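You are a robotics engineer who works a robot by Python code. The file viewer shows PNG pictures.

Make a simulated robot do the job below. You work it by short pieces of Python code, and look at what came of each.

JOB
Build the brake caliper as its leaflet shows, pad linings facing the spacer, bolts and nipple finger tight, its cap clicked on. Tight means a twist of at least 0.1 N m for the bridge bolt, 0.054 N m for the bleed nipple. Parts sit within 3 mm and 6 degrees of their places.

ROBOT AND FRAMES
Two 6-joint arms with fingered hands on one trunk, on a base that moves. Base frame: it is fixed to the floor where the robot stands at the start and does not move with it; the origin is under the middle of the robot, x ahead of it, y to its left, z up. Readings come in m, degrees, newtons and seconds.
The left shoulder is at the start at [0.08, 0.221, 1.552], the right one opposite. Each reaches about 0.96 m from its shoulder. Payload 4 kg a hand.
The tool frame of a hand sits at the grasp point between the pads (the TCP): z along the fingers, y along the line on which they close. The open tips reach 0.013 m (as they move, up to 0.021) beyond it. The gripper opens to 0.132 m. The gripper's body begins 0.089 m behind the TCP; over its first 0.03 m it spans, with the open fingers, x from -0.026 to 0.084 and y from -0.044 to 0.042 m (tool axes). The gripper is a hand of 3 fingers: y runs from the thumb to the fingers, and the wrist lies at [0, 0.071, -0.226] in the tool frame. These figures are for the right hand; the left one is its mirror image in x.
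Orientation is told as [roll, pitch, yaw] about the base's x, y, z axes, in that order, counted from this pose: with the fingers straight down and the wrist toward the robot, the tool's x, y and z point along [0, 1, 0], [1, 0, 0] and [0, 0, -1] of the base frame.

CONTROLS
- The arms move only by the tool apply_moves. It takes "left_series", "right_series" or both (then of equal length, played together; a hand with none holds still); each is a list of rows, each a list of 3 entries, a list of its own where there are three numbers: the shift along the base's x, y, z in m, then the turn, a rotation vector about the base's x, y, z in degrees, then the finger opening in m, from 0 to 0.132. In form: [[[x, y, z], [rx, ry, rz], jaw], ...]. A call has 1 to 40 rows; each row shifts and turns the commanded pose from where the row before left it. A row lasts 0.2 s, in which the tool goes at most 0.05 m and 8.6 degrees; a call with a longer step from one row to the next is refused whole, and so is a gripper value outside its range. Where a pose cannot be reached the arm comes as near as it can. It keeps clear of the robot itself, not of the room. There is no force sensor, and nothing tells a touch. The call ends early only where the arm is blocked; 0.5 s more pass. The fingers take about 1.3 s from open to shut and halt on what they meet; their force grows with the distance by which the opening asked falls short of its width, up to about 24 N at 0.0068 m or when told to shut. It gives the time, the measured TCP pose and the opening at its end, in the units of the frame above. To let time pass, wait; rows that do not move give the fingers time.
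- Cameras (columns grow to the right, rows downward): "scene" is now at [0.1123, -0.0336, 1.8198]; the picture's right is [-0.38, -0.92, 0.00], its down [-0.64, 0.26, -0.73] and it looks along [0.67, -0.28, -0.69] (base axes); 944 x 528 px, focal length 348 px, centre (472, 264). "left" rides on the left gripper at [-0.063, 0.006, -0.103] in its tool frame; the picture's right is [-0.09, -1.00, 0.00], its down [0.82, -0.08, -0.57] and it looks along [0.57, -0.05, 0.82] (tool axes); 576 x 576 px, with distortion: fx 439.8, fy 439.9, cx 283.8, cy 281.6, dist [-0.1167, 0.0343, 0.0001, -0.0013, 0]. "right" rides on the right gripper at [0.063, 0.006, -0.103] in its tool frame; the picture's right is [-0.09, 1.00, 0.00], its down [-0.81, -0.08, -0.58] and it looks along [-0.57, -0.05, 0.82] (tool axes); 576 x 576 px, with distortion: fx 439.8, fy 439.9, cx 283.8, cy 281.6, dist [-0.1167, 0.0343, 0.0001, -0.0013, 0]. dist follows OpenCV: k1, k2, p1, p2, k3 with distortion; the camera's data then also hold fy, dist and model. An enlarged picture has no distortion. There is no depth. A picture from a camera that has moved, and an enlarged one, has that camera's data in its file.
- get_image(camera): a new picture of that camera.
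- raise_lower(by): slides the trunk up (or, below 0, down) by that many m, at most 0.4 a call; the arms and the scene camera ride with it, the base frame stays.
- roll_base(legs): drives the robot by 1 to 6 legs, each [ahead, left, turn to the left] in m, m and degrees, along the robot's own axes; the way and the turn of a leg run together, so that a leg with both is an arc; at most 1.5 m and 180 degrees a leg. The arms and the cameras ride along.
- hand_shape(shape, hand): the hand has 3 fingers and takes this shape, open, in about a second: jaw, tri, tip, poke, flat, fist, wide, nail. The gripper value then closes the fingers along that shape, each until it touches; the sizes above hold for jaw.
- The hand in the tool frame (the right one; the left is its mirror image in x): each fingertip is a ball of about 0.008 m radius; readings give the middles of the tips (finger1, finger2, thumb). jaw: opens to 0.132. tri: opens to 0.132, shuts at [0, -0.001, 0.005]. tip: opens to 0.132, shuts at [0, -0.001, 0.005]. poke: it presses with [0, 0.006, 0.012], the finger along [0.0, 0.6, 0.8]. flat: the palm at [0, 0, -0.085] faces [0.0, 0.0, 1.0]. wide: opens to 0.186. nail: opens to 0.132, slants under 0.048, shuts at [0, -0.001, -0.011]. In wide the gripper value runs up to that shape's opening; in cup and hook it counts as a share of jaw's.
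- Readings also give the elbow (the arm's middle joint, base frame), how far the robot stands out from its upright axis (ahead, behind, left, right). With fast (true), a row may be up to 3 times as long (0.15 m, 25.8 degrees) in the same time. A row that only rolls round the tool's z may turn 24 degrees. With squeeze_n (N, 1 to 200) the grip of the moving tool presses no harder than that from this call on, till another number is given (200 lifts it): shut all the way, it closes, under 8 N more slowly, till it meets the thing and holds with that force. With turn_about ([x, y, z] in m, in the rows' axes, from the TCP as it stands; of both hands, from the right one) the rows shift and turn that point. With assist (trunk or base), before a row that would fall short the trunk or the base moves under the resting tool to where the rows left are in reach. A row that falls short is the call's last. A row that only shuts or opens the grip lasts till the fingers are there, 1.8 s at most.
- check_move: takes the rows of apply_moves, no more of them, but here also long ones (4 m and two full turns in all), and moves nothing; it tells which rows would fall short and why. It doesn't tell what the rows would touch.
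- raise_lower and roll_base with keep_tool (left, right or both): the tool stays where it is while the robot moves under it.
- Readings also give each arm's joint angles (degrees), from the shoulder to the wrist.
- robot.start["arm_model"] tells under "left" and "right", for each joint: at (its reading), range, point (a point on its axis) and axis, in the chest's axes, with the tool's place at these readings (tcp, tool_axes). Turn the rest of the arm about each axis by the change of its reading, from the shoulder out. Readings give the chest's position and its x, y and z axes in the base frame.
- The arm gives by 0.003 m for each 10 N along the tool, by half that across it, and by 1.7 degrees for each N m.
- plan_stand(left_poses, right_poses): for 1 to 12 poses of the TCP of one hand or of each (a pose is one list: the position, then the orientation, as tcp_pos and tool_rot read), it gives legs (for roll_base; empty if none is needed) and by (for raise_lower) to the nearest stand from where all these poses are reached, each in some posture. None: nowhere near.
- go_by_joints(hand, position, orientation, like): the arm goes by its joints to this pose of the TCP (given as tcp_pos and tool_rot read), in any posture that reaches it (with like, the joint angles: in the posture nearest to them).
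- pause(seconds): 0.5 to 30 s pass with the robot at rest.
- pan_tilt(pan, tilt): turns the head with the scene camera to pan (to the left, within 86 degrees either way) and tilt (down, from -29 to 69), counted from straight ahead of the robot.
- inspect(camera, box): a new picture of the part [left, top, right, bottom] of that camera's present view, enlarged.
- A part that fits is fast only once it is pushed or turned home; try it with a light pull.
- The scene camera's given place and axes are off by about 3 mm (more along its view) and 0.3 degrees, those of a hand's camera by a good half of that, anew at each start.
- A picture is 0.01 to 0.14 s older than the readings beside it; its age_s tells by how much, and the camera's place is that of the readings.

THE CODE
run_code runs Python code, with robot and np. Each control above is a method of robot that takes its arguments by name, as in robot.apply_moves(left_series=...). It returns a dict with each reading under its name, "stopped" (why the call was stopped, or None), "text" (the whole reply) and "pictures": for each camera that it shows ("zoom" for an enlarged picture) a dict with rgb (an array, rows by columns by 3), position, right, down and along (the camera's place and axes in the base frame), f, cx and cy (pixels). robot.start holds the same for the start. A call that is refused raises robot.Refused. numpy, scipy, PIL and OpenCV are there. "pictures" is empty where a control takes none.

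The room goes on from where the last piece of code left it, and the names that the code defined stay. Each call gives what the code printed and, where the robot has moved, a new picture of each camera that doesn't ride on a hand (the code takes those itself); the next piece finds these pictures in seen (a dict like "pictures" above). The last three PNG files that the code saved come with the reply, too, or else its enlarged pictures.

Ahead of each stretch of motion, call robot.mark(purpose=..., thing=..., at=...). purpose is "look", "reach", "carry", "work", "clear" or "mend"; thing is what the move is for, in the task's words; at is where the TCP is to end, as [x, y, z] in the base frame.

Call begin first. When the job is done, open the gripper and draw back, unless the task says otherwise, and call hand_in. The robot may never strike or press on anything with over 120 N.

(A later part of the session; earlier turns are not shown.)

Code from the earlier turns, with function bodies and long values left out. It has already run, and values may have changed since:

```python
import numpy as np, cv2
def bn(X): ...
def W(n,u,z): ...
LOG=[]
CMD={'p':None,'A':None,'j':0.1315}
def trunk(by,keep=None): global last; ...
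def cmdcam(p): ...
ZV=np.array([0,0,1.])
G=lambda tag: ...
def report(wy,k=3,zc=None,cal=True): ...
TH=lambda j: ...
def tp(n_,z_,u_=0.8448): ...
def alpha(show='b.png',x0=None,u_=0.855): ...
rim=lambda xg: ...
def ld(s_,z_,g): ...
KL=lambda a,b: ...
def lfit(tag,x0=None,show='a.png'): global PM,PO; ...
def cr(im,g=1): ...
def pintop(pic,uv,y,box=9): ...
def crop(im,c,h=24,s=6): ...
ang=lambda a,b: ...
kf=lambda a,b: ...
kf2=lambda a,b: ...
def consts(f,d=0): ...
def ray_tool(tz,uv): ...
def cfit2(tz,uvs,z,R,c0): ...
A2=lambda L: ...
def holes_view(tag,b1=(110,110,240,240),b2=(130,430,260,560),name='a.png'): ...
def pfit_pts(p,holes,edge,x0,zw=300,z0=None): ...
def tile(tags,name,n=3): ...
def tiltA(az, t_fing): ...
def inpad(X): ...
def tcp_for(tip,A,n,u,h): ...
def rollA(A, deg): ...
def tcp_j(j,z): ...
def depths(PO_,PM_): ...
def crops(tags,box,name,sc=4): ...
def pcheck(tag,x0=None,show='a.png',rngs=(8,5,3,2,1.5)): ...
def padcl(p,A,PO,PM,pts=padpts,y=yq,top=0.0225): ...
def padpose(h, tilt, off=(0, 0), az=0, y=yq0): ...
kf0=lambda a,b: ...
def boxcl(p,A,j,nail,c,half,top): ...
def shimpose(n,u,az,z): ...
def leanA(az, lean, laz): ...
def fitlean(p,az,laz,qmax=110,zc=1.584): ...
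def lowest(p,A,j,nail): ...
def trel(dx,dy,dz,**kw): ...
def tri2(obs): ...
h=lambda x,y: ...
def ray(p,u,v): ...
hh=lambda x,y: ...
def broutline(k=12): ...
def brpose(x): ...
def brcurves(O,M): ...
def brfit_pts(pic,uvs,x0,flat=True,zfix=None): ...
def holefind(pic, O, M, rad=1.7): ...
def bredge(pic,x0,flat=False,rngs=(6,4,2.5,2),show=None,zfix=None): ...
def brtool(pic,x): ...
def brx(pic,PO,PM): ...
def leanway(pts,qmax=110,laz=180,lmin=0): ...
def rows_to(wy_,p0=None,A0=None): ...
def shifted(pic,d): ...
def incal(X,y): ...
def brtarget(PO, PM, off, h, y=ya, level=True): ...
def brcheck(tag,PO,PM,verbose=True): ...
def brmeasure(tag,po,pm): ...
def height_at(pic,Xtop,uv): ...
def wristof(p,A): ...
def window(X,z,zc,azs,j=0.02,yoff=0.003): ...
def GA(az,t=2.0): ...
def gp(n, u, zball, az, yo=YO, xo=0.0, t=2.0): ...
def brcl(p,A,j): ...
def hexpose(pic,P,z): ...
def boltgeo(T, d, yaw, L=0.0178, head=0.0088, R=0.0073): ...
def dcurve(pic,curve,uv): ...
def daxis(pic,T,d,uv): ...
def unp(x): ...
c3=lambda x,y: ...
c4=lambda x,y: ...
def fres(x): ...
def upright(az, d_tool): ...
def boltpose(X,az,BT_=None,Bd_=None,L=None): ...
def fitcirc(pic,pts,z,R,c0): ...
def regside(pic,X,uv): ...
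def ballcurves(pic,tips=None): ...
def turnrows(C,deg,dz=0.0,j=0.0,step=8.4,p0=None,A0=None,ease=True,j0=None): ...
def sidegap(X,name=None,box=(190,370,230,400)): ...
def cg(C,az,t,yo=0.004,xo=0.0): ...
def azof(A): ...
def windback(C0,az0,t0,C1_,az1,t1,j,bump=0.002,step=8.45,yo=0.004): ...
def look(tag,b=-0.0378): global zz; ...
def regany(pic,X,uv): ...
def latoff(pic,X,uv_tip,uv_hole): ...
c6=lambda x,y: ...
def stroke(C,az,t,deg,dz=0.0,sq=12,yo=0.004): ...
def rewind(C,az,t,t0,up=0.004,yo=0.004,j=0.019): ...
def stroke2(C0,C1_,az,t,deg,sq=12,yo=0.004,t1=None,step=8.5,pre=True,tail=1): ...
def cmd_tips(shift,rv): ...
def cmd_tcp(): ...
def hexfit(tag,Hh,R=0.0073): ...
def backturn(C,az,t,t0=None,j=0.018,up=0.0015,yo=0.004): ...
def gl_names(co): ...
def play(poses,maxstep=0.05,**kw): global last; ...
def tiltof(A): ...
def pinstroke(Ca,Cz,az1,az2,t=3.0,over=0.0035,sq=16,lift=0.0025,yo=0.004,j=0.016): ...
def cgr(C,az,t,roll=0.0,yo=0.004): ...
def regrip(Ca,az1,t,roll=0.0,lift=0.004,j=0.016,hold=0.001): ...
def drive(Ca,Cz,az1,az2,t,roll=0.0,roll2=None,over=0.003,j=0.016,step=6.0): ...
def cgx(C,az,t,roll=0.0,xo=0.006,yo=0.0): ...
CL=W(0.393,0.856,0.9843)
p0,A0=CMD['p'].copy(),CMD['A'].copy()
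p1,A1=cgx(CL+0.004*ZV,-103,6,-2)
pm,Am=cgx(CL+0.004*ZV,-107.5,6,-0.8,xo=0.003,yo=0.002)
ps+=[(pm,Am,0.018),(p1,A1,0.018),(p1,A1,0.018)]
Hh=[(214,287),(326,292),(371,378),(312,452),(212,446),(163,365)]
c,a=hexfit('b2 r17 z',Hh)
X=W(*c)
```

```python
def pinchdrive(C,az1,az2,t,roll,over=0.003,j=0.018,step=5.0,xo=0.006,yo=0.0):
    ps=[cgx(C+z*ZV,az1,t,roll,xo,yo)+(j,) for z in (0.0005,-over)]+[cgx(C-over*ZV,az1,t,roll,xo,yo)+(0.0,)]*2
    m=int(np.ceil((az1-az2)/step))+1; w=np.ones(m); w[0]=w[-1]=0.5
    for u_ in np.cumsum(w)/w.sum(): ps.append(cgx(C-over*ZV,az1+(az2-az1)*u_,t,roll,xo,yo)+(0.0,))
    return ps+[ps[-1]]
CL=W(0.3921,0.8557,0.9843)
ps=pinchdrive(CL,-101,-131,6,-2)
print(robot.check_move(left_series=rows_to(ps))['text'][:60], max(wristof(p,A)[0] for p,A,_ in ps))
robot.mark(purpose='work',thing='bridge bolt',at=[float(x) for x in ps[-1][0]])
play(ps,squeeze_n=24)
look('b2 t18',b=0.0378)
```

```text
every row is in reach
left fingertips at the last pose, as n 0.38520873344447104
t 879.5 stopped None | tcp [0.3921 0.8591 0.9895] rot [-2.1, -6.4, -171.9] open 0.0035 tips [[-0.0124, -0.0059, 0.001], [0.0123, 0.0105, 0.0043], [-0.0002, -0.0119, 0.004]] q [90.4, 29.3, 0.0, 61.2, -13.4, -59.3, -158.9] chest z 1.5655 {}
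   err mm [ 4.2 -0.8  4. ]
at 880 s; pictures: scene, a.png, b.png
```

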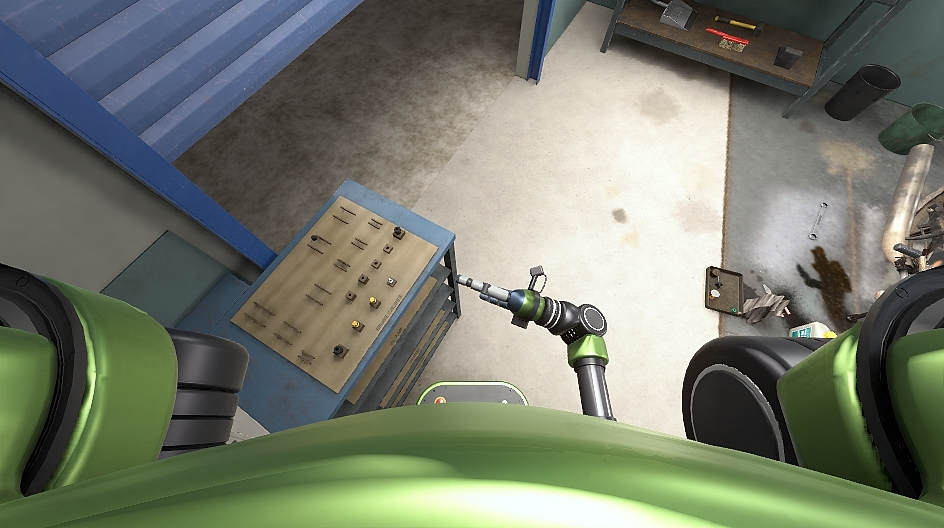

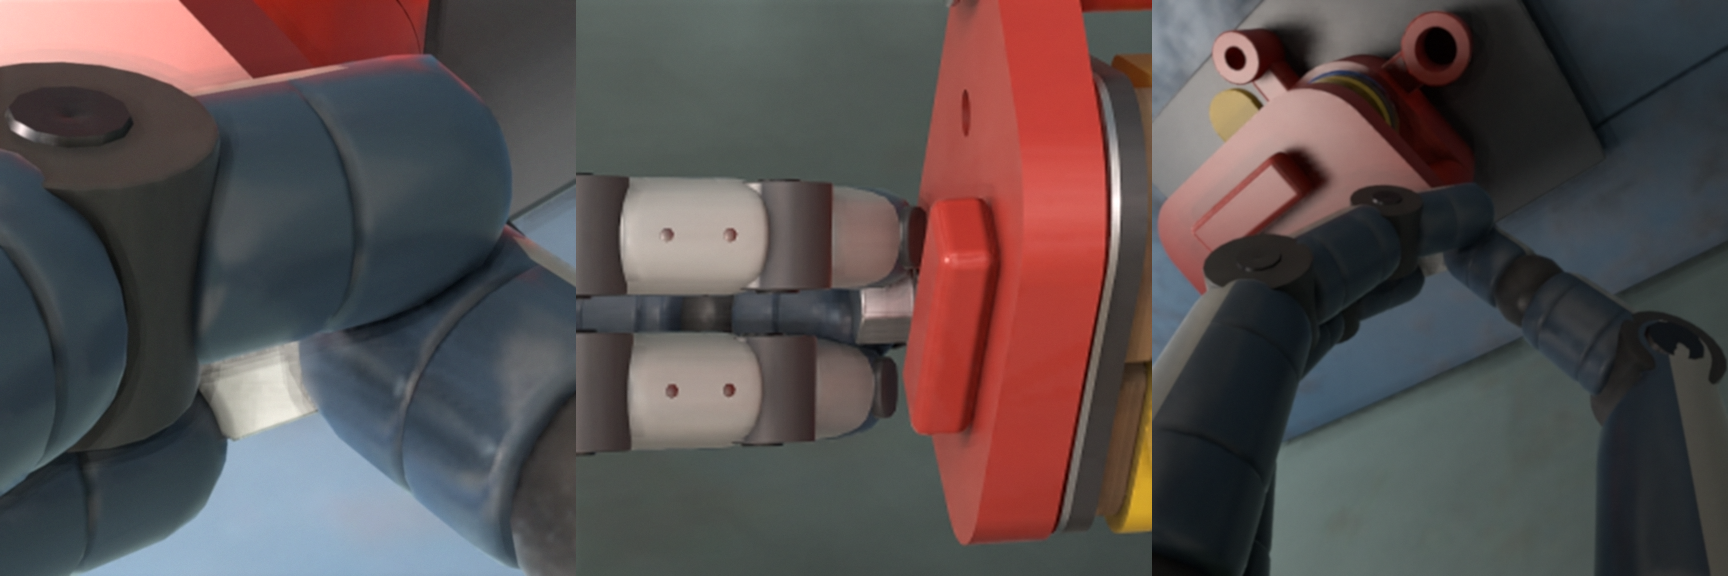

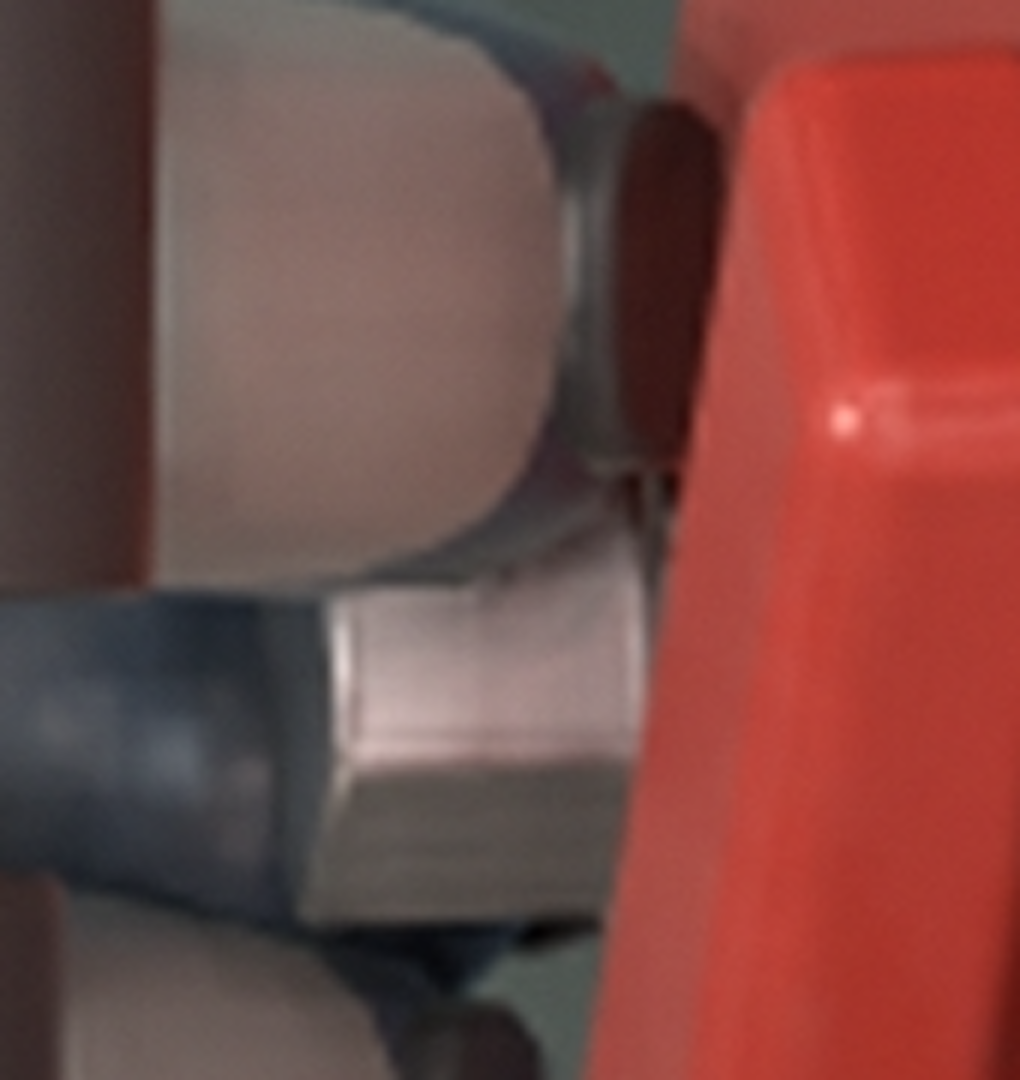

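```python
for p in LOG:
    tg=p.get('tag') or ''
    if (tg.startswith('b1') or tg.startswith('b2')) and tg.endswith(' z') and 'cmdA' in p:
        Cc=bn(p['cmd']+p['cmdA']@np.array([0,0.004,0.004])); Cm=bn(p['tcp']+p['A']@np.array([0,0.004,0.004]))
        print(tg,'az %.0f tilt %.1f'%(azof(p['cmdA']),tiltof(p['cmdA'])),Cc,'meas z %.4f'%Cm[2],np.round(np.array(p['tips'])[:,1]*1000,1))
```

```text
b1 closed z az 90 tilt 2.0 [0.1405 0.2076 0.9158] meas z 0.9170 [ 7.7  9.7 -9.4]
b1 lifted z az 90 tilt 2.0 [0.1405 0.2076 0.9418] meas z 0.9431 [ 7.7  9.7 -9.4]
b1 cal z az -172 tilt 10.2 [0.392  0.7819 1.0126] meas z 1.0140 [ 7.5  9.1 -9.4]
b1 in0 z az -172 tilt 10.2 [0.3929 0.7826 1.0041] meas z 1.0059 [ 7.5  9.1 -9.4]
b1 in1 z az -172 tilt 10.2 [0.3935 0.782  0.9961] meas z 0.9981 [ 7.5  9.1 -9.4]
b1 in2 z az -172 tilt 10.2 [0.3935 0.782  0.9891] meas z 0.9897 [ 6.2  9.1 -9.4]
b1 in3 z az -172 tilt 10.2 [0.3933 0.782  0.9871] meas z 0.9894 [ 6.2  9.1 -9.4]
b1 t1 z az 68 tilt 10.2 [0.3938 0.7814 0.9871] meas z 0.9902 [  6.2   7.8 -10.1]
b1 t2 z az -115 tilt 10.2 [0.3929 0.7818 0.9871] meas z 0.9902 [ 6.2  9.2 -9. ]
b1 r1 z az -175 tilt 7.2 [0.3934 0.7815 0.9868] meas z 0.9870 [ 18.5  18.  -18.5]
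b1 t3 z az -115 tilt 6.0 [0.393  0.7803 0.9888] meas z 0.9875 [ 8.3  8.5 -9.8]
b2 hov z az 90 tilt 5.0 [0.1403 0.1509 0.9356] meas z 0.9361 [ 19.   17.7 -19.1]
b2 low z az 90 tilt 5.0 [0.1396 0.1494 0.914 ] meas z 0.9143 [ 19.   17.7 -19.1]
b2 closed z az 90 tilt 5.0 [0.1396 0.1494 0.914 ] meas z 0.9142 [  8.7   7.  -10.3]
b2 lifted z az 90 tilt 5.0 [0.1396 0.1494 0.94  ] meas z 0.9404 [  7.5   7.  -10.3]
b2 cal z az -172 tilt 9.7 [0.3932 0.8572 1.0121] meas z 1.0112 [ 7.5  7.  -9.4]
b2 in0 z az -172 tilt 9.7 [0.3932 0.8572 1.0033] meas z 1.0021 [ 7.5  7.  -9.4]
b2 in1 z az -172 tilt 9.7 [0.3931 0.8562 0.9878] meas z 0.9874 [ 7.7  7.  -9.4]
b2 t1 z az -115 tilt 9.7 [0.3933 0.856  0.9874] meas z 0.9864 [ 7.2  7.  -9.4]
b2 r1 z az -172 tilt 6.0 [0.3931 0.8562 0.989 ] meas z 0.9870 [ 18.   17.5 -19.6]
b2 t2 z az -114 tilt 6.0 [0.3925 0.8562 0.9887] meas z 0.9877 [  5.8   6.8 -10.3]
b2 r2 z az -175 tilt 6.0 [0.3925 0.856  0.9886] meas z 0.9875 [ 16.8  17.2 -19.2]
b2 t3 z az -116 tilt 6.0 [0.3925 0.856  0.9883] meas z 0.9916 [  6.7   4.9 -10.4]
b2 r3 z az -178 tilt 5.6 [0.3928 0.8565 0.9884] meas z 0.9877 [ 17.   17.6 -18.8]
b2 t4 z az -114 tilt 5.8 [0.3933 0.8566 0.988 ] meas z 0.9879 [13.2  6.7 -8.4]
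b2 t5 z az -60 tilt 6.0 [0.3933 0.8566 0.9892] meas z 0.9922 [ 9.3  3.8 -6.6]
b2 r5 z az -58 tilt 3.5 [0.3933 0.8563 0.9868] meas z 0.9872 [ 18.5  19.6 -19.2]
b2 t6 z az -141 tilt 2.5 [0.3923 0.8544 0.9853] meas z 0.9851 [ 5.7 10.4 -8.4]
b2 r6 z az -80 tilt 2.5 [0.393  0.8556 0.9853] meas z 0.9859 [ 16.9  17.  -18.3]
b2 t7 z az -140 tilt 2.5 [0.393  0.8561 0.9853] meas z 0.9844 [10.8  9.3 -9.4]
b2 r7 z az -80 tilt 2.5 [0.393  0.8556 0.9853] meas z 0.9850 [ 16.1  16.6 -18.6]
b2 t8 z az -110 tilt 2.5 [0.393  0.8556 0.9853] meas z 0.9850 [ 7.9  8.1 -7.2]
b2 t9 z az -140 tilt 3.5 [0.393  0.8556 0.9841] meas z 0.9879 [ 7.3  6.5 -2.7]
b2 r9 z az -101 tilt 3.0 [0.3928 0.8554 0.9812] meas z 0.9854 [ 15.6  16.  -18.2]
b2 t10 z az -140 tilt 3.0 [0.393  0.8562 0.9815] meas z 0.9834 [ 10.7   2.3 -10.5]
b2 t11 z az -140 tilt 3.0 [0.393  0.8564 0.9815] meas z 0.9833 [10.1  7.7 -8.7]
b2 t12 z az -126 tilt 3.0 [0.393  0.8564 0.9815] meas z 0.9836 [ 8.9  7.7 -8.3]
b2 t13 z az -140 tilt 3.0 [0.393  0.8564 0.9815] meas z 0.9840 [ 8.9  6.9 -6.6]
b2 t14 z az -112 tilt 8.5 [0.393  0.8562 0.981 ] meas z 0.9854 [ 10.6   0.5 -10. ]
b2 t15 z az -138 tilt 8.5 [0.393  0.8562 0.981 ] meas z 0.9839 [ 8.7 -2.1 -7. ]
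b2 r15 z az -108 tilt 6.0 [0.3932 0.8558 0.9855] meas z 0.9859 [ 16.   15.9 -17.1]
b2 t16 z az -139 tilt 6.0 [0.3932 0.8562 0.9815] meas z 0.9845 [12.9  3.5 -9.4]
b2 t17 z az -112 tilt 6.0 [0.393  0.856  0.9815] meas z 0.9848 [12.3 -0.3 -7.3]
b2 r17 z az -103 tilt 6.0 [0.3863 0.8535 0.9889] meas z 0.9879 [ 16.8  18.2 -17.4]
b2 t18 z az -131 tilt 6.0 [0.385  0.8566 0.9819] meas z 0.9860 [ -5.9  10.5 -11.9]
at 880 s; pictures: none, as the robot has not moved
```

```python
p0,A0=CMD['p'].copy(),CMD['A'].copy()
robot.mark(purpose='clear',thing='bridge bolt',at=[float(x) for x in p0+0.012*ZV])
play([(p0+0.003*ZV,A0,0.012),(p0+0.008*ZV,A0,0.019),(p0+0.012*ZV,A0,0.019),(p0+0.012*ZV,A0,0.019)])
look('b2 r18',b=0.0378)
```

```text
t 880.7 stopped None | tcp [0.3873 0.8593 0.997 ] rot [-2.5, -6.6, -172.0] open 0.0183 tips [[-0.0122, 0.0146, 0.0045], [0.0119, 0.0174, 0.0054], [0.0, -0.019, 0.0037]] q [90.3, 28.7, 0.0, 63.6, -13.5, -61.4, -159.6] chest z 1.5642 {}
   err mm [-0.7 -0.6 -0.5]
at 881 s; pictures: scene, a.png, b.png
```

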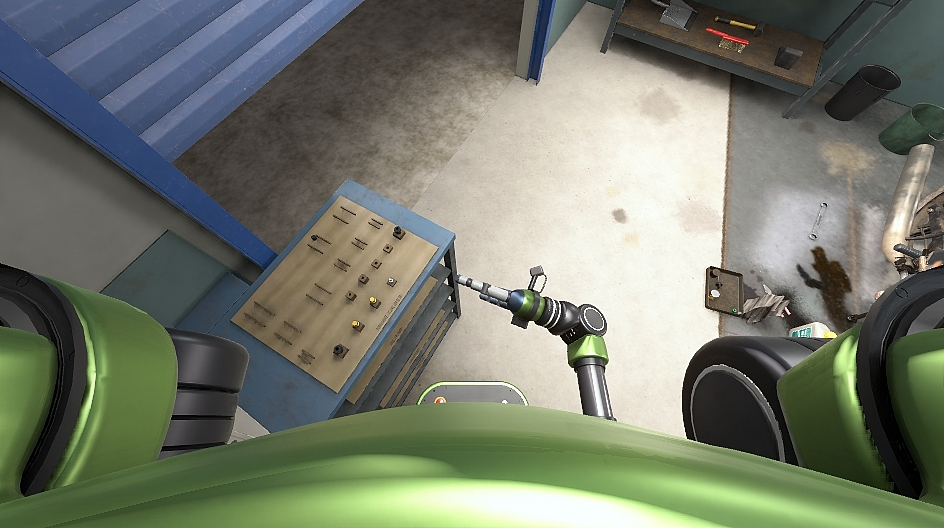

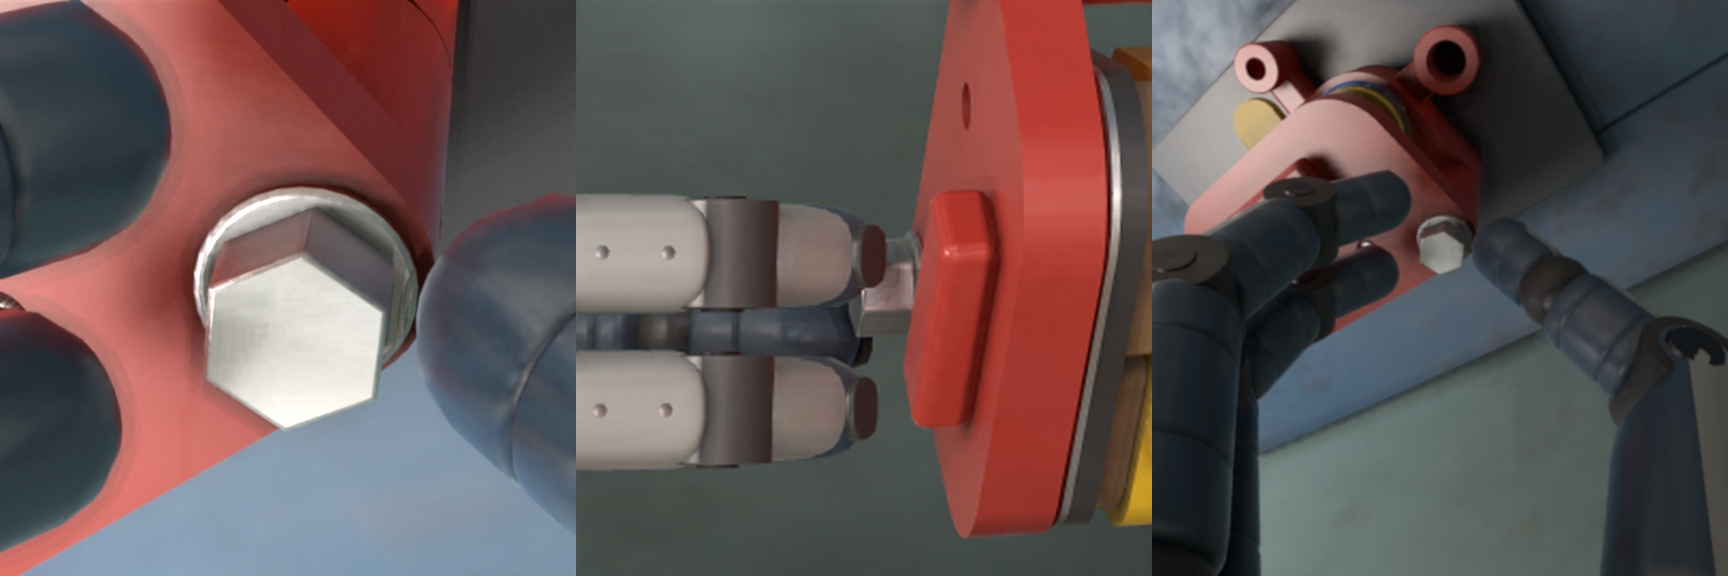

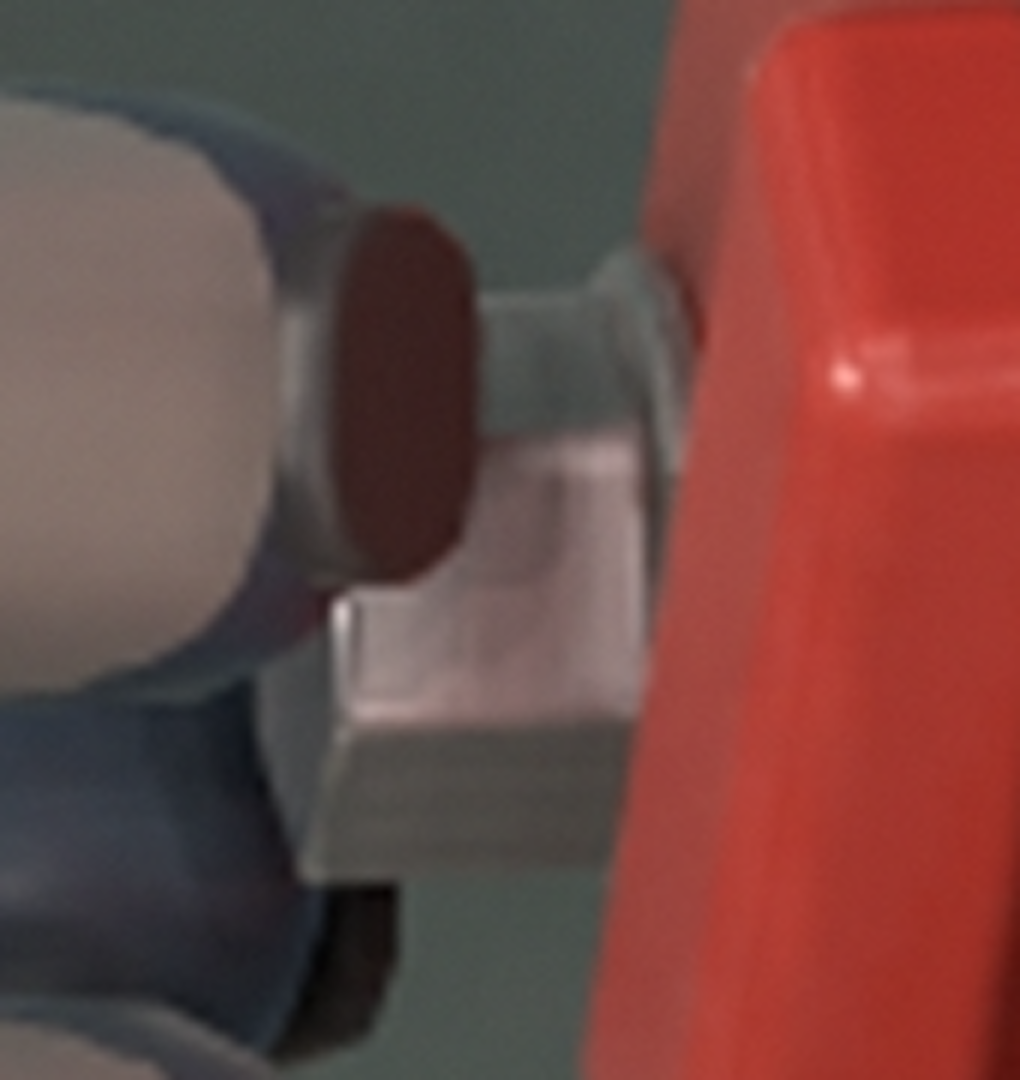

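```python
Hh=[(304,253),(382,307),(377,398),(286,430),(206,380),(210,290)]
c,a=hexfit('b2 r18 z',Hh); print(c,a,'aligned',(a+30)%60-120)
```

```text
[0.3921 0.8561 0.9878] 20.343232436965618 aligned -69.65676756303438
at 881 s; pictures: none, as the robot has not moved
```

```python
CR=W(0.393,0.7803,0.9868)
robot.mark(purpose='reach',thing='bridge bolt',at=[float(x) for x in cg(CR,185,6.5)[0]])
trunk(0.018,'right')
Cn=CMD['p']+CMD['A']@np.array([0,0.004,0.004]); print(bn(Cn))
m=38; w=np.ones(m); w[0]=0.6; w[-1]=0.6; s=np.cumsum(w)/w.sum(); ps=[]
for u_ in s:
    a_=min(1,u_/0.3); a_=a_*a_*(3-2*a_)
    d_=np.clip((u_-0.35)/0.55,0,1); d_=d_*d_*(3-2*d_)
    Cc=Cn+(CR-Cn)*a_; Cc[2]=Cn[2]+(CR[2]+0.0045-Cn[2])*d_
    p,A=cgr(Cc,-131+(185+131)*u_,6+0.5*u_,-2*(1-a_)); ps.append((p,A,0.019))
ps+=[ps[-1]]*2
print(robot.check_move(left_series=rows_to(ps))['text'][:300], max(wristof(p,A)[0] for p,A,_ in ps))
report(ps[::4],1,cal=False)
```

```text
t 881.7 stopped None | tcp [0.3871 0.8597 1.0144] rot [-2.5, -6.6, -172.0] open 0.0188 tips [[-0.0117, 0.017, 0.0049], [0.0119, 0.0174, 0.0054], [0.0, -0.019, 0.0037]] q [90.4, 28.8, 0.0, 63.4, -13.5, -61.2, -159.6] chest z 1.5817 {}
   err mm [-0.9 -0.2 -1.1] [-0.836, 0.004]
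[0.385  0.8566 1.0119]
left hand would fall short: row 16, 17 (row 16: joint 5 at its end (1 is at the shoulder); short by 0.002 m and 3.0 degrees; another posture of the arm reaches the last pose; with assist the robot looks for a place from which the rows are in reach)
left fingertips at the last pose, as now bent (base 0.43471381114079044
q6 [62, 77, 96, 110, 118, 116, 107, 92, 75, 62]
D [647, 654, 661, 677, 688, 689, 680, 665, 646, 633]
fore [50, 53, 58, 69, 79, 77, 64, 48, 37, 32]
at 882 s; pictures: scene
```

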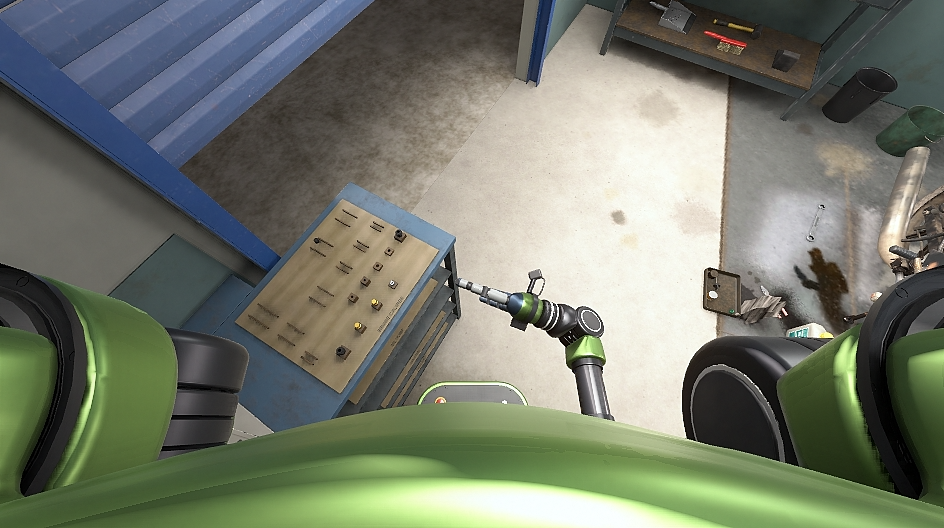

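```python
ps=[]
ss=lambda x:(lambda y:y*y*(3-2*y))(float(np.clip(x,0,1)))
for u_ in s:
    a_=ss(u_/0.24)
    Cc=Cn+(CR-Cn)*a_; Cc[2]=Cn[2]+(1.005-Cn[2])*a_+(CR[2]+0.0045-1.005)*ss((u_-0.24)/0.14)
    t_=6+2.5*np.sin(np.pi*min(1,u_/0.85))**2+0.5*u_
    p,A=cgr(Cc,-131+(185+131)*u_,t_,-2*(1-a_)); ps.append((p,A,0.019))
ps+=[ps[-1]]*2
ck=robot.check_move(left_series=rows_to(ps))['text']; print(ck[:200], max(wristof(p,A)[0] for p,A,_ in ps))
report(ps[::4],1,cal=False)
if ck.startswith('every'):
    play(ps); look('b1 r3')
```

```text
every row is in reach
left fingertips at the last pose, as now bent (base frame): [[1.194, -0.03, 0.991], [1.179, -0.049, 0.991], [1.216, -0.061, 0.988]] 0.4243925055052704
q6 [62, 77, 95, 107, 113, 113, 105, 91, 75, 62]
D [647, 652, 660, 679, 688, 689, 682, 666, 647, 633]
fore [50, 50, 54, 62, 68, 68, 60, 47, 37, 32]
t 889.9 stopped None | tcp [0.3967 0.7814 0.9949] rot [-0.3, -7.2, 143.8] open 0.0188 tips [[-0.0117, 0.017, 0.0049], [0.0119, 0.0174, 0.0054], [0.0, -0.019, 0.0037]] q [86.9, 23.5, 0.0, 68.5, 13.4, -61.8, 154.2] chest z 1.5816 {}
   err mm [-0.7  0.7  0.1]
at 890 s; pictures: scene, a.png, b.png
```

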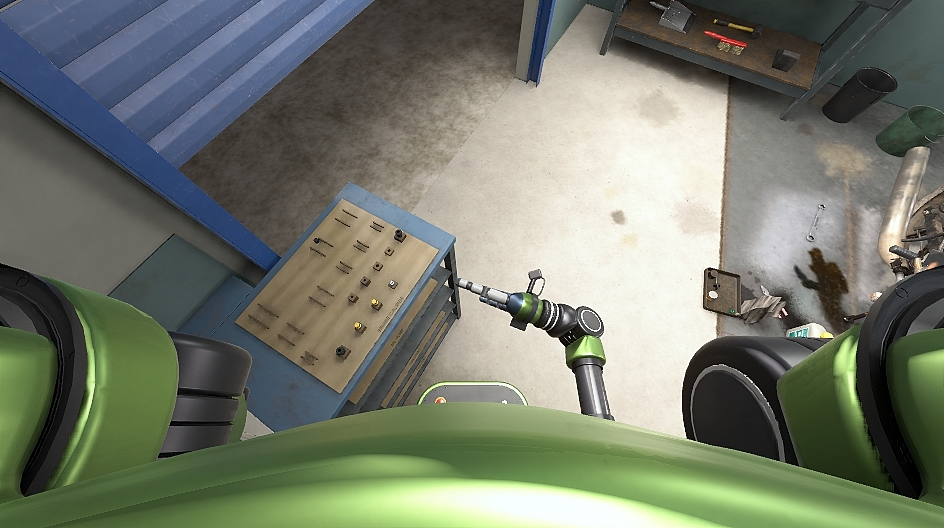

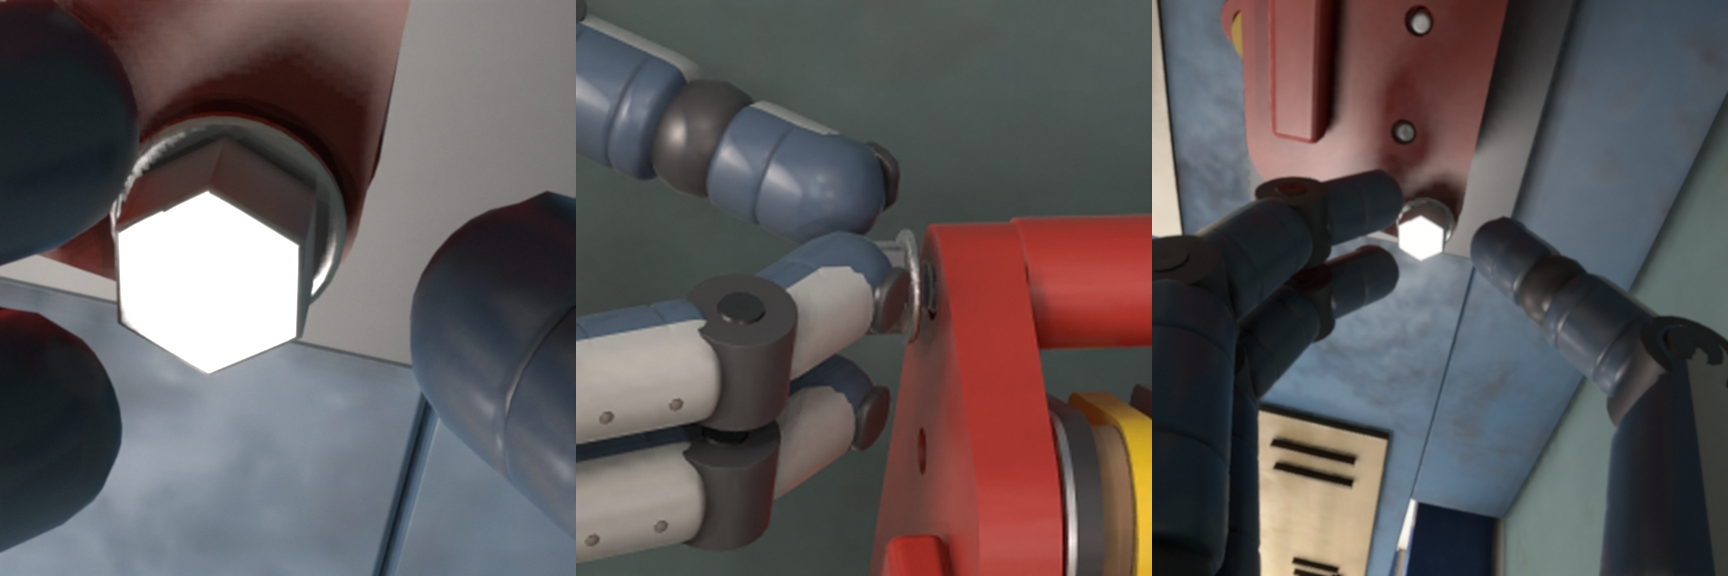

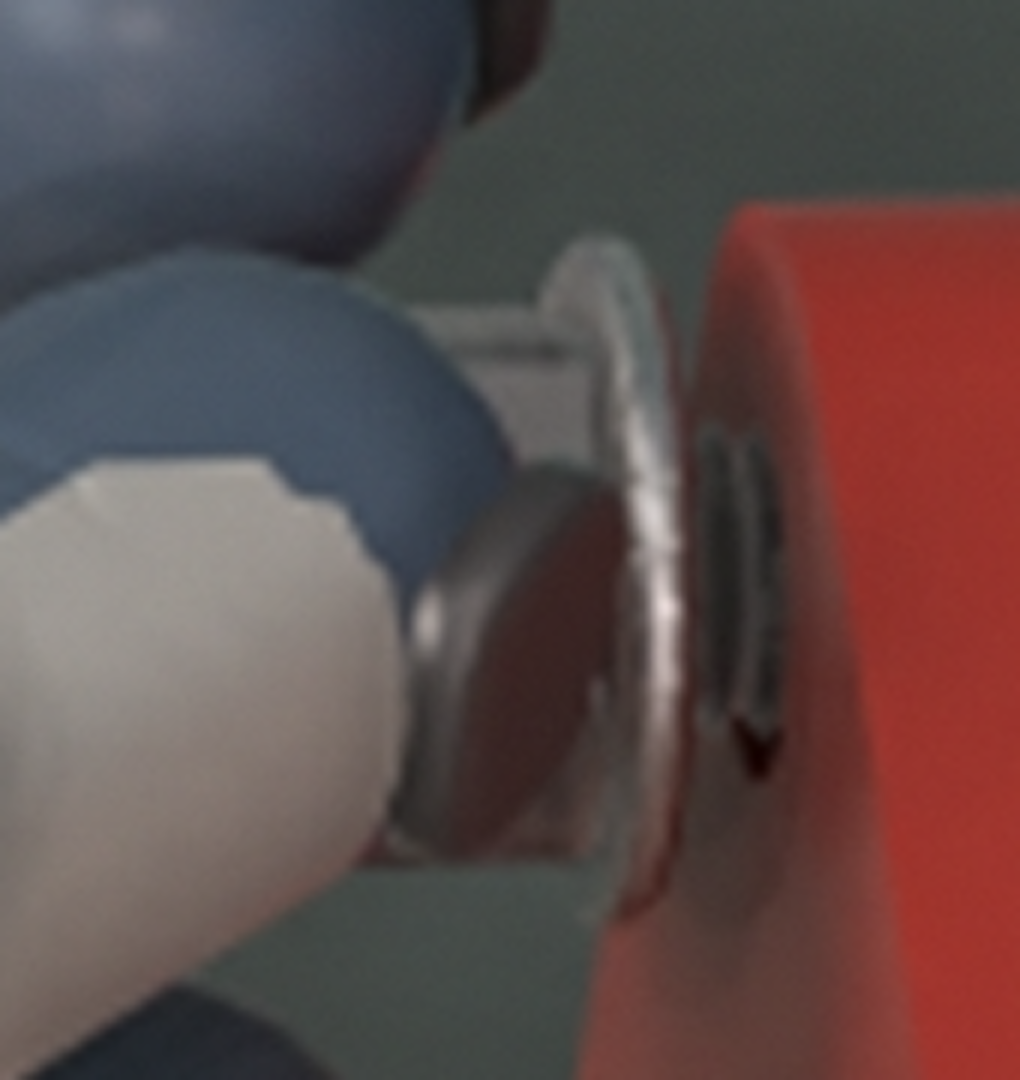

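```python
Hh=[(209,190),(299,245),(298,338),(209,373),(119,320),(117,229)]
c,a=hexfit('b1 r3 z',Hh); print(c,a,'aligned',(a+30)%60+180)
X=W(*c); print('in tool (cmd)',np.round(CMD['A'].T@(X-CMD['p'])*1000,1))
```

```text
[0.3905 0.7793 0.9884] -21.89144539870176 aligned 188.10855460129824
in tool (cmd) [0.8 6.2 7.2]
at 890 s; pictures: none, as the robot has not moved
```

```python
Ca=W(0.3913,0.7801,0.9872); Cz=W(0.3920,0.7803,0.9864)
def longstroke(Ca,Cz,az1,az2,t,j=0.018):
    ps=[cg(Ca+0.001*ZV,az1,t)+(j,),cg(Ca,az1,t)+(0.013,),cg(Ca,az1,t)+(0.0,)]
    m=min(37,int(np.ceil((az1-az2)/8.5))+1); w=np.ones(m); w[0]=w[-1]=0.55
    for u_ in np.cumsum(w)/w.sum():
        ps.append(cg(Ca+(Cz-Ca)*u_,az1+(az2-az1)*u_,t)+(0.0,))
    return ps
ps=longstroke(Ca,Cz,187,-115,7)
ck=robot.check_move(left_series=rows_to(ps))['text']; print(len(ps),ck[:100], max(wristof(p,A)[0] for p,A,_ in ps))
if ck.startswith('every'):
    robot.mark(purpose='work',thing='bridge bolt',at=[float(x) for x in ps[-1][0]])
    play(ps,squeeze_n=9); look('b1 t4')
```

```text
40 every row is in reach
left fingertips at the last pose, as now bent (base frame): [[1.18, -0.041, 0. 0.43019203788581534
t 899.0 stopped None | tcp [0.394  0.786  0.9912] rot [-0.5, -7.2, -156.3] open 0.0013 tips [[-0.0123, 0.0008, 0.0018], [0.012, 0.0113, 0.0069], [0.0002, -0.0069, 0.0032]] q [83.1, 25.0, 0.0, 65.6, -23.3, -66.6, -134.2] chest z 1.5816 {}
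   err mm [0.2 1.7 1.3]
at 899 s; pictures: scene, a.png, b.png
```

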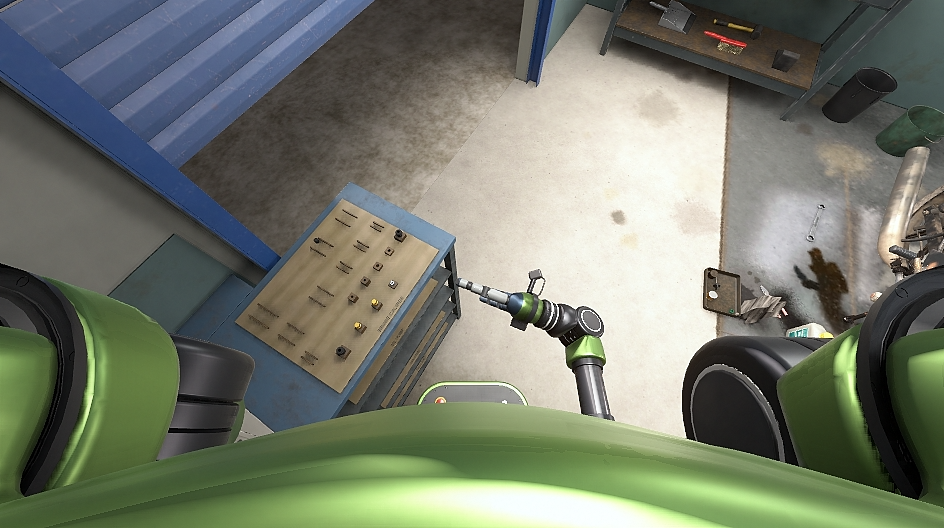

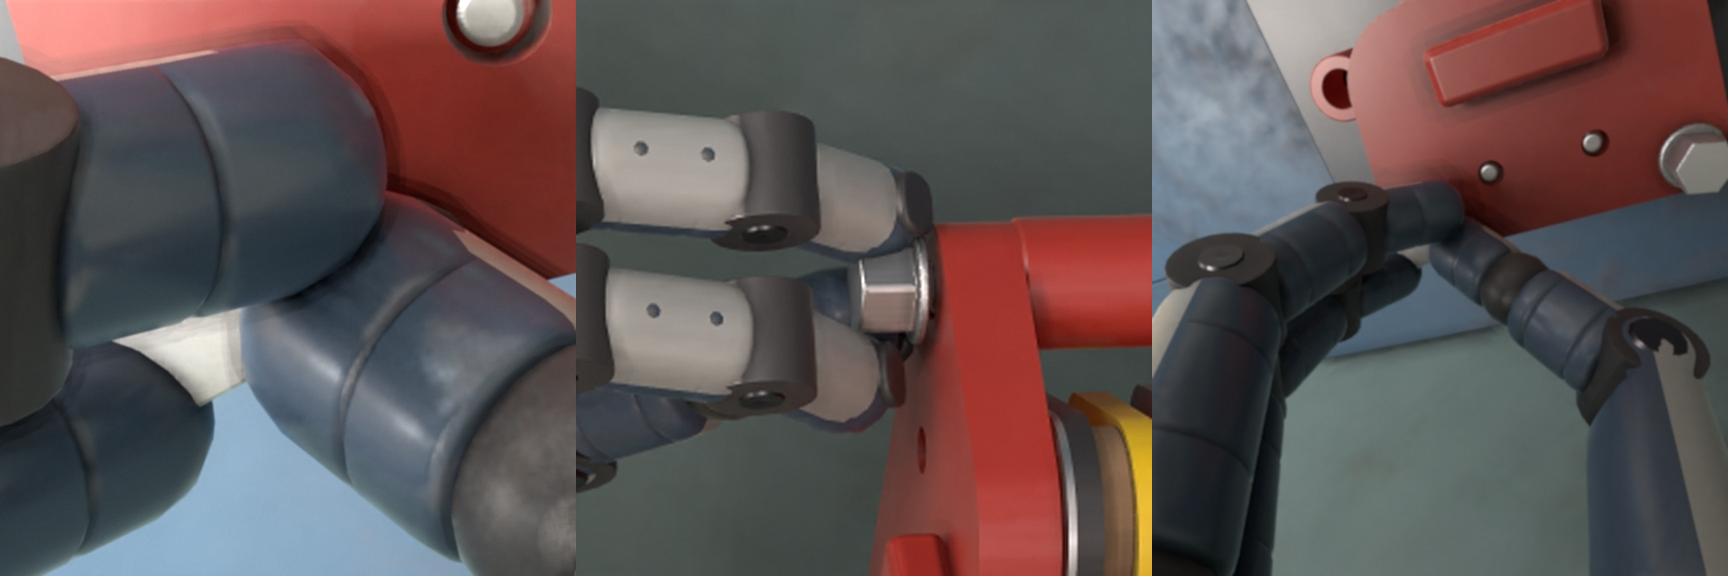

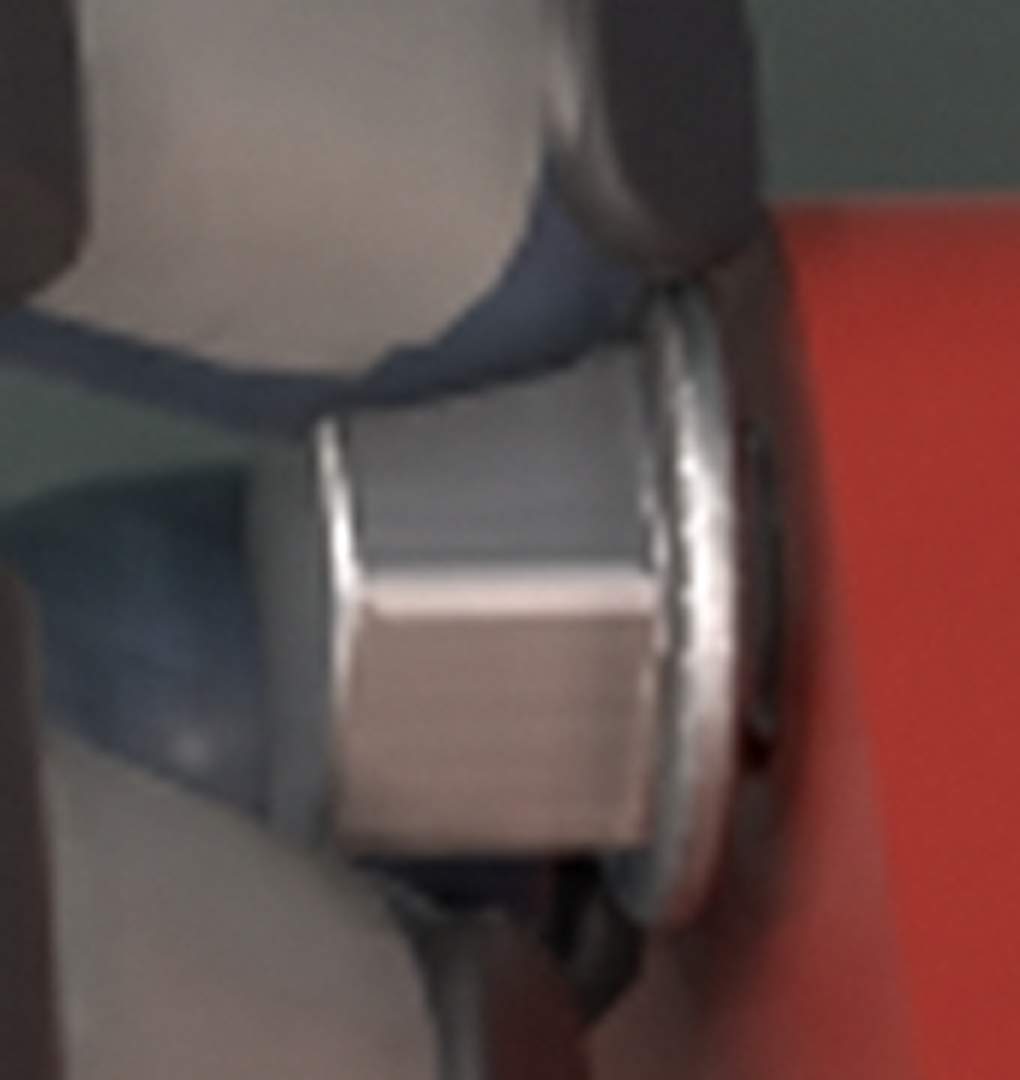

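```python
def backwind(Cend,az2,t2,lift=0.0045,j=0.019,xo=0.0,yo=0.004,roll2=0.0,xo0=0.0,yo0=0.004,tmid=1.5):
    p0,A0=CMD['p'].copy(),CMD['A'].copy(); az0=azof(A0); t0=tiltof(A0); r0=float(np.degrees(np.arcsin(A0[2,0])))
    while az0>az2: az0-=360
    Cn=p0+A0@np.array([xo0,yo0,0.004]); Cu=Cn.copy(); Cu[2]=Cend[2]+lift
    ps=[(p0+0.7*(Cu-Cn),A0,j)]
    m=min(38,int(np.ceil((az2-az0)/8.3))+1); w=np.ones(m); w[0]=w[-1]=0.6
    for u_ in np.cumsum(w)/w.sum():
        k=ss(u_*3)
        ps.append(cgx(Cu+(Cend+lift*ZV-Cu)*k,az0+(az2-az0)*u_,t0+(t2-t0)*u_+tmid*np.sin(np.pi*u_)**2,r0+(roll2-r0)*u_,xo0+(xo-xo0)*u_,yo0+(yo-yo0)*u_)+(j,))
    return ps+[ps[-1]]
ps=backwind(W(0.3918,0.7806,0.9862),185,6.5,lift=0.004)
ck=robot.check_move(left_series=rows_to(ps))['text']; print(len(ps),ck[:100], max(wristof(p,A)[0] for p,A,_ in ps))
if ck.startswith('every'):
    play(ps); look('b1 r4')
```

```text
40 every row is in reach
left fingertips at the last pose, as now bent (base frame): [[1.206, -0.039, 0 0.42572112644526683
t 907.3 stopped None | tcp [0.3961 0.7828 0.9931] rot [0.0, -7.1, 143.7] open 0.0185 tips [[-0.012, 0.0178, 0.0049], [0.0117, 0.0174, 0.005], [-0.0007, -0.0187, 0.0039]] q [87.1, 23.4, 0.0, 68.6, 13.9, -61.8, 153.9] chest z 1.5816 {}
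   err mm [-0.1  1.8 -0.6]
at 907 s; pictures: scene, a.png, b.png
```

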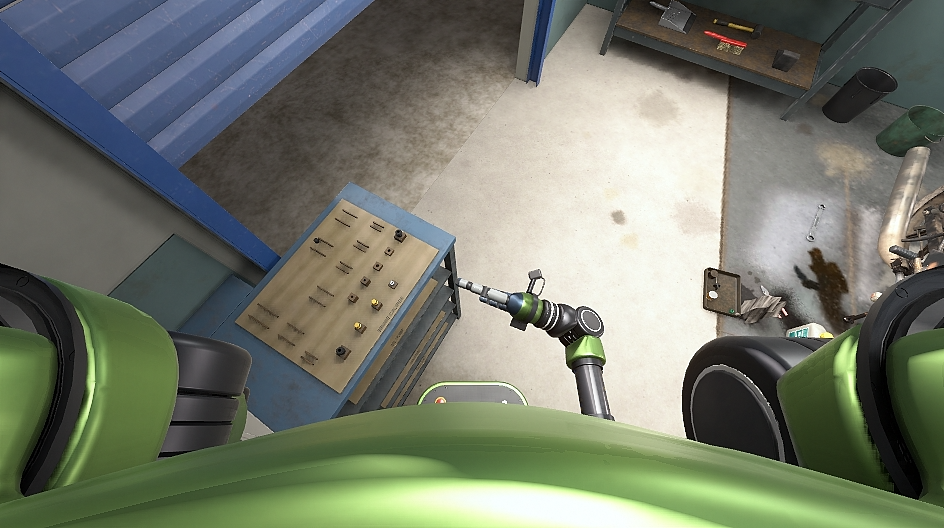

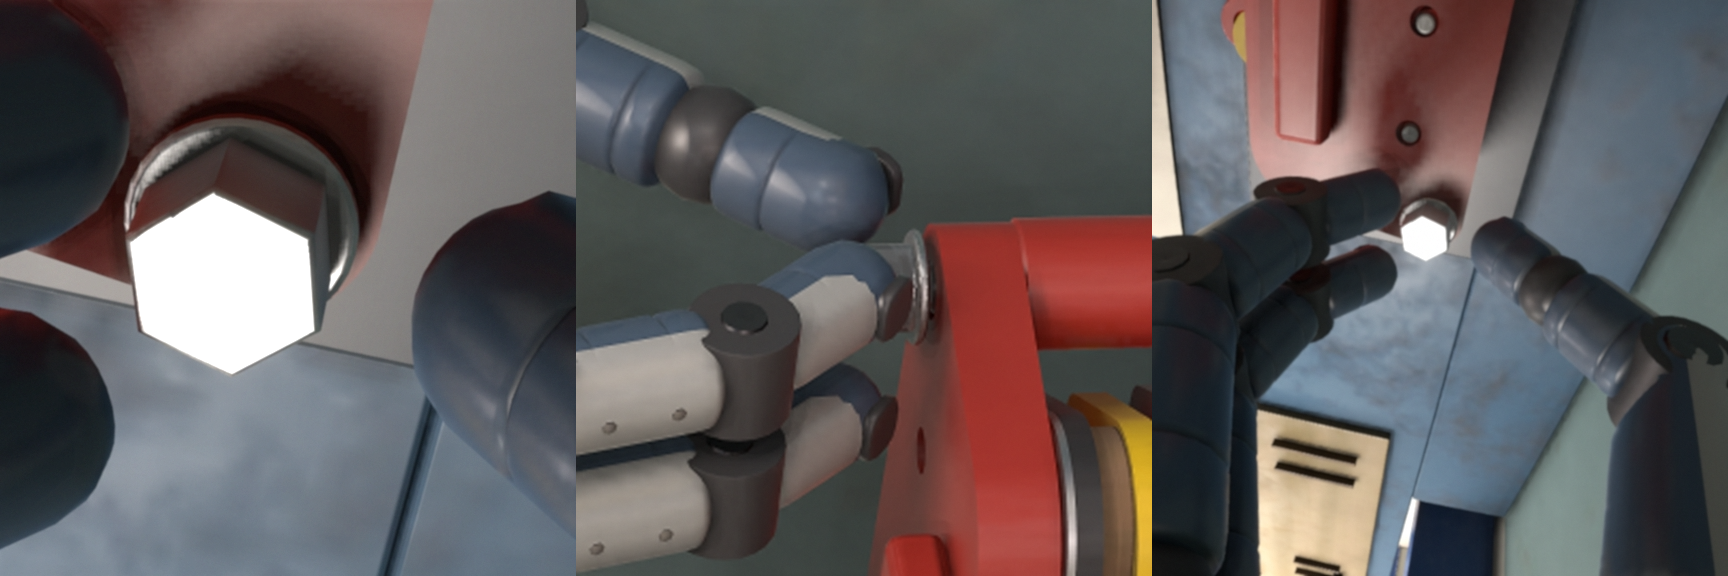

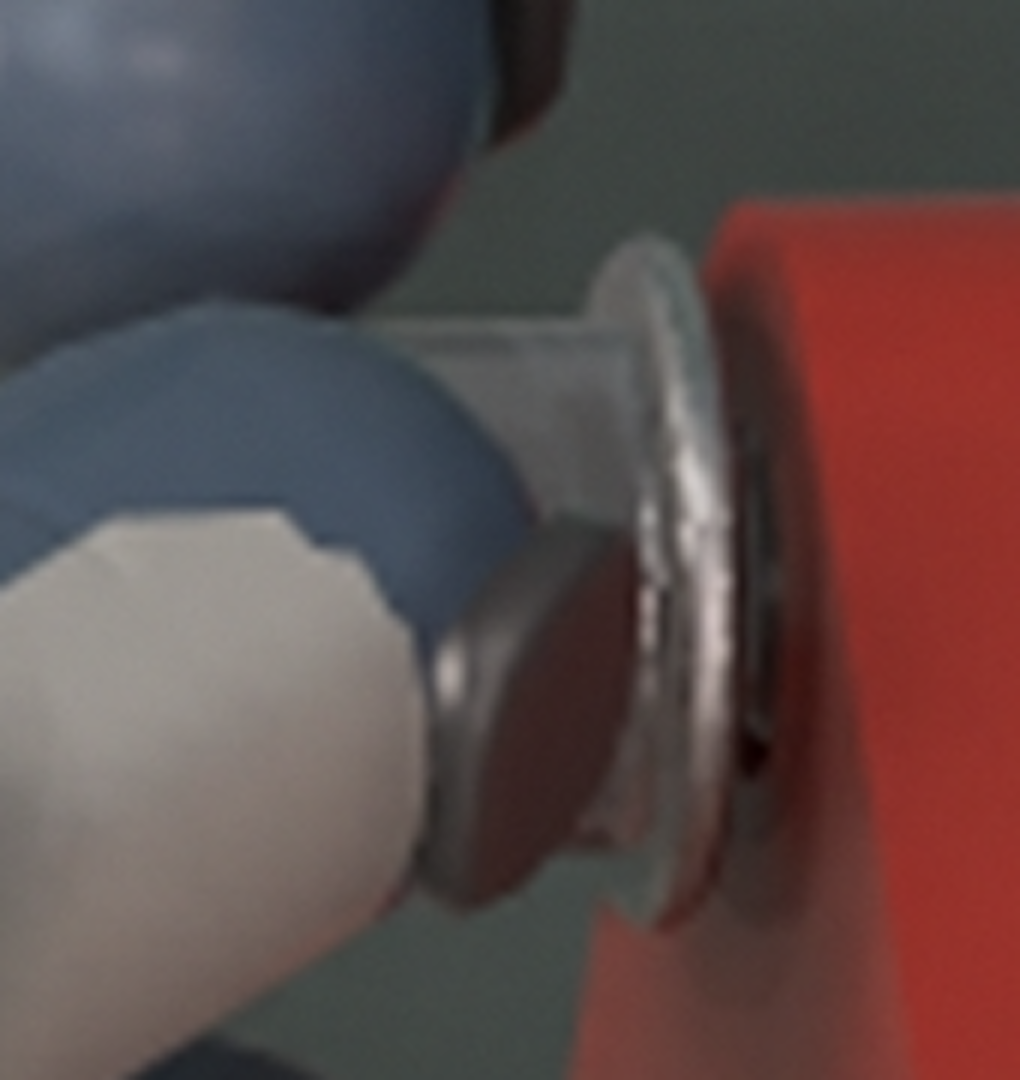

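```python
Hh=[(215,192),(308,238),(315,332),(232,375),(139,330),(131,237)]
c,a=hexfit('b1 r4 z',Hh); print(c,a,'aligned',(a+30)%60+180)
print(hexpose(cmdcam(G('b1 r4 z')),Hh,0.9897))
X=W(*c); print('in tool (cmd)',np.round(CMD['A'].T@(X-CMD['p'])*1000,1))
for tg in ['b1 t2 z','b1 r1 z','b1 t3 z','b1 r3 z','b1 t4 z','b1 r4 z']:
    p=G(tg); print(tg,np.round((bn(p['tcp'])-bn(p['cmd']))*1000,1))
```

```text
[0.3907 0.7785 0.9868] -16.953716356821896 aligned 193.0462836431781
(array([0.3909, 0.7801, 0.9897]), 0.007105127512785835, np.float64(-16.953716356821904))
in tool (cmd) [2.  4.8 7.5]
b1 t2 z [-0.4 -0.8  3.1]
b1 r1 z [-1.3 -0.3  0.1]
b1 t3 z [-1.4  0.  -1.4]
b1 r3 z [-0.7  0.7  0.1]
b1 t4 z [0.2 1.7 1.3]
b1 r4 z [-0.1  1.8 -0.6]
at 907 s; pictures: none, as the robot has not moved
```

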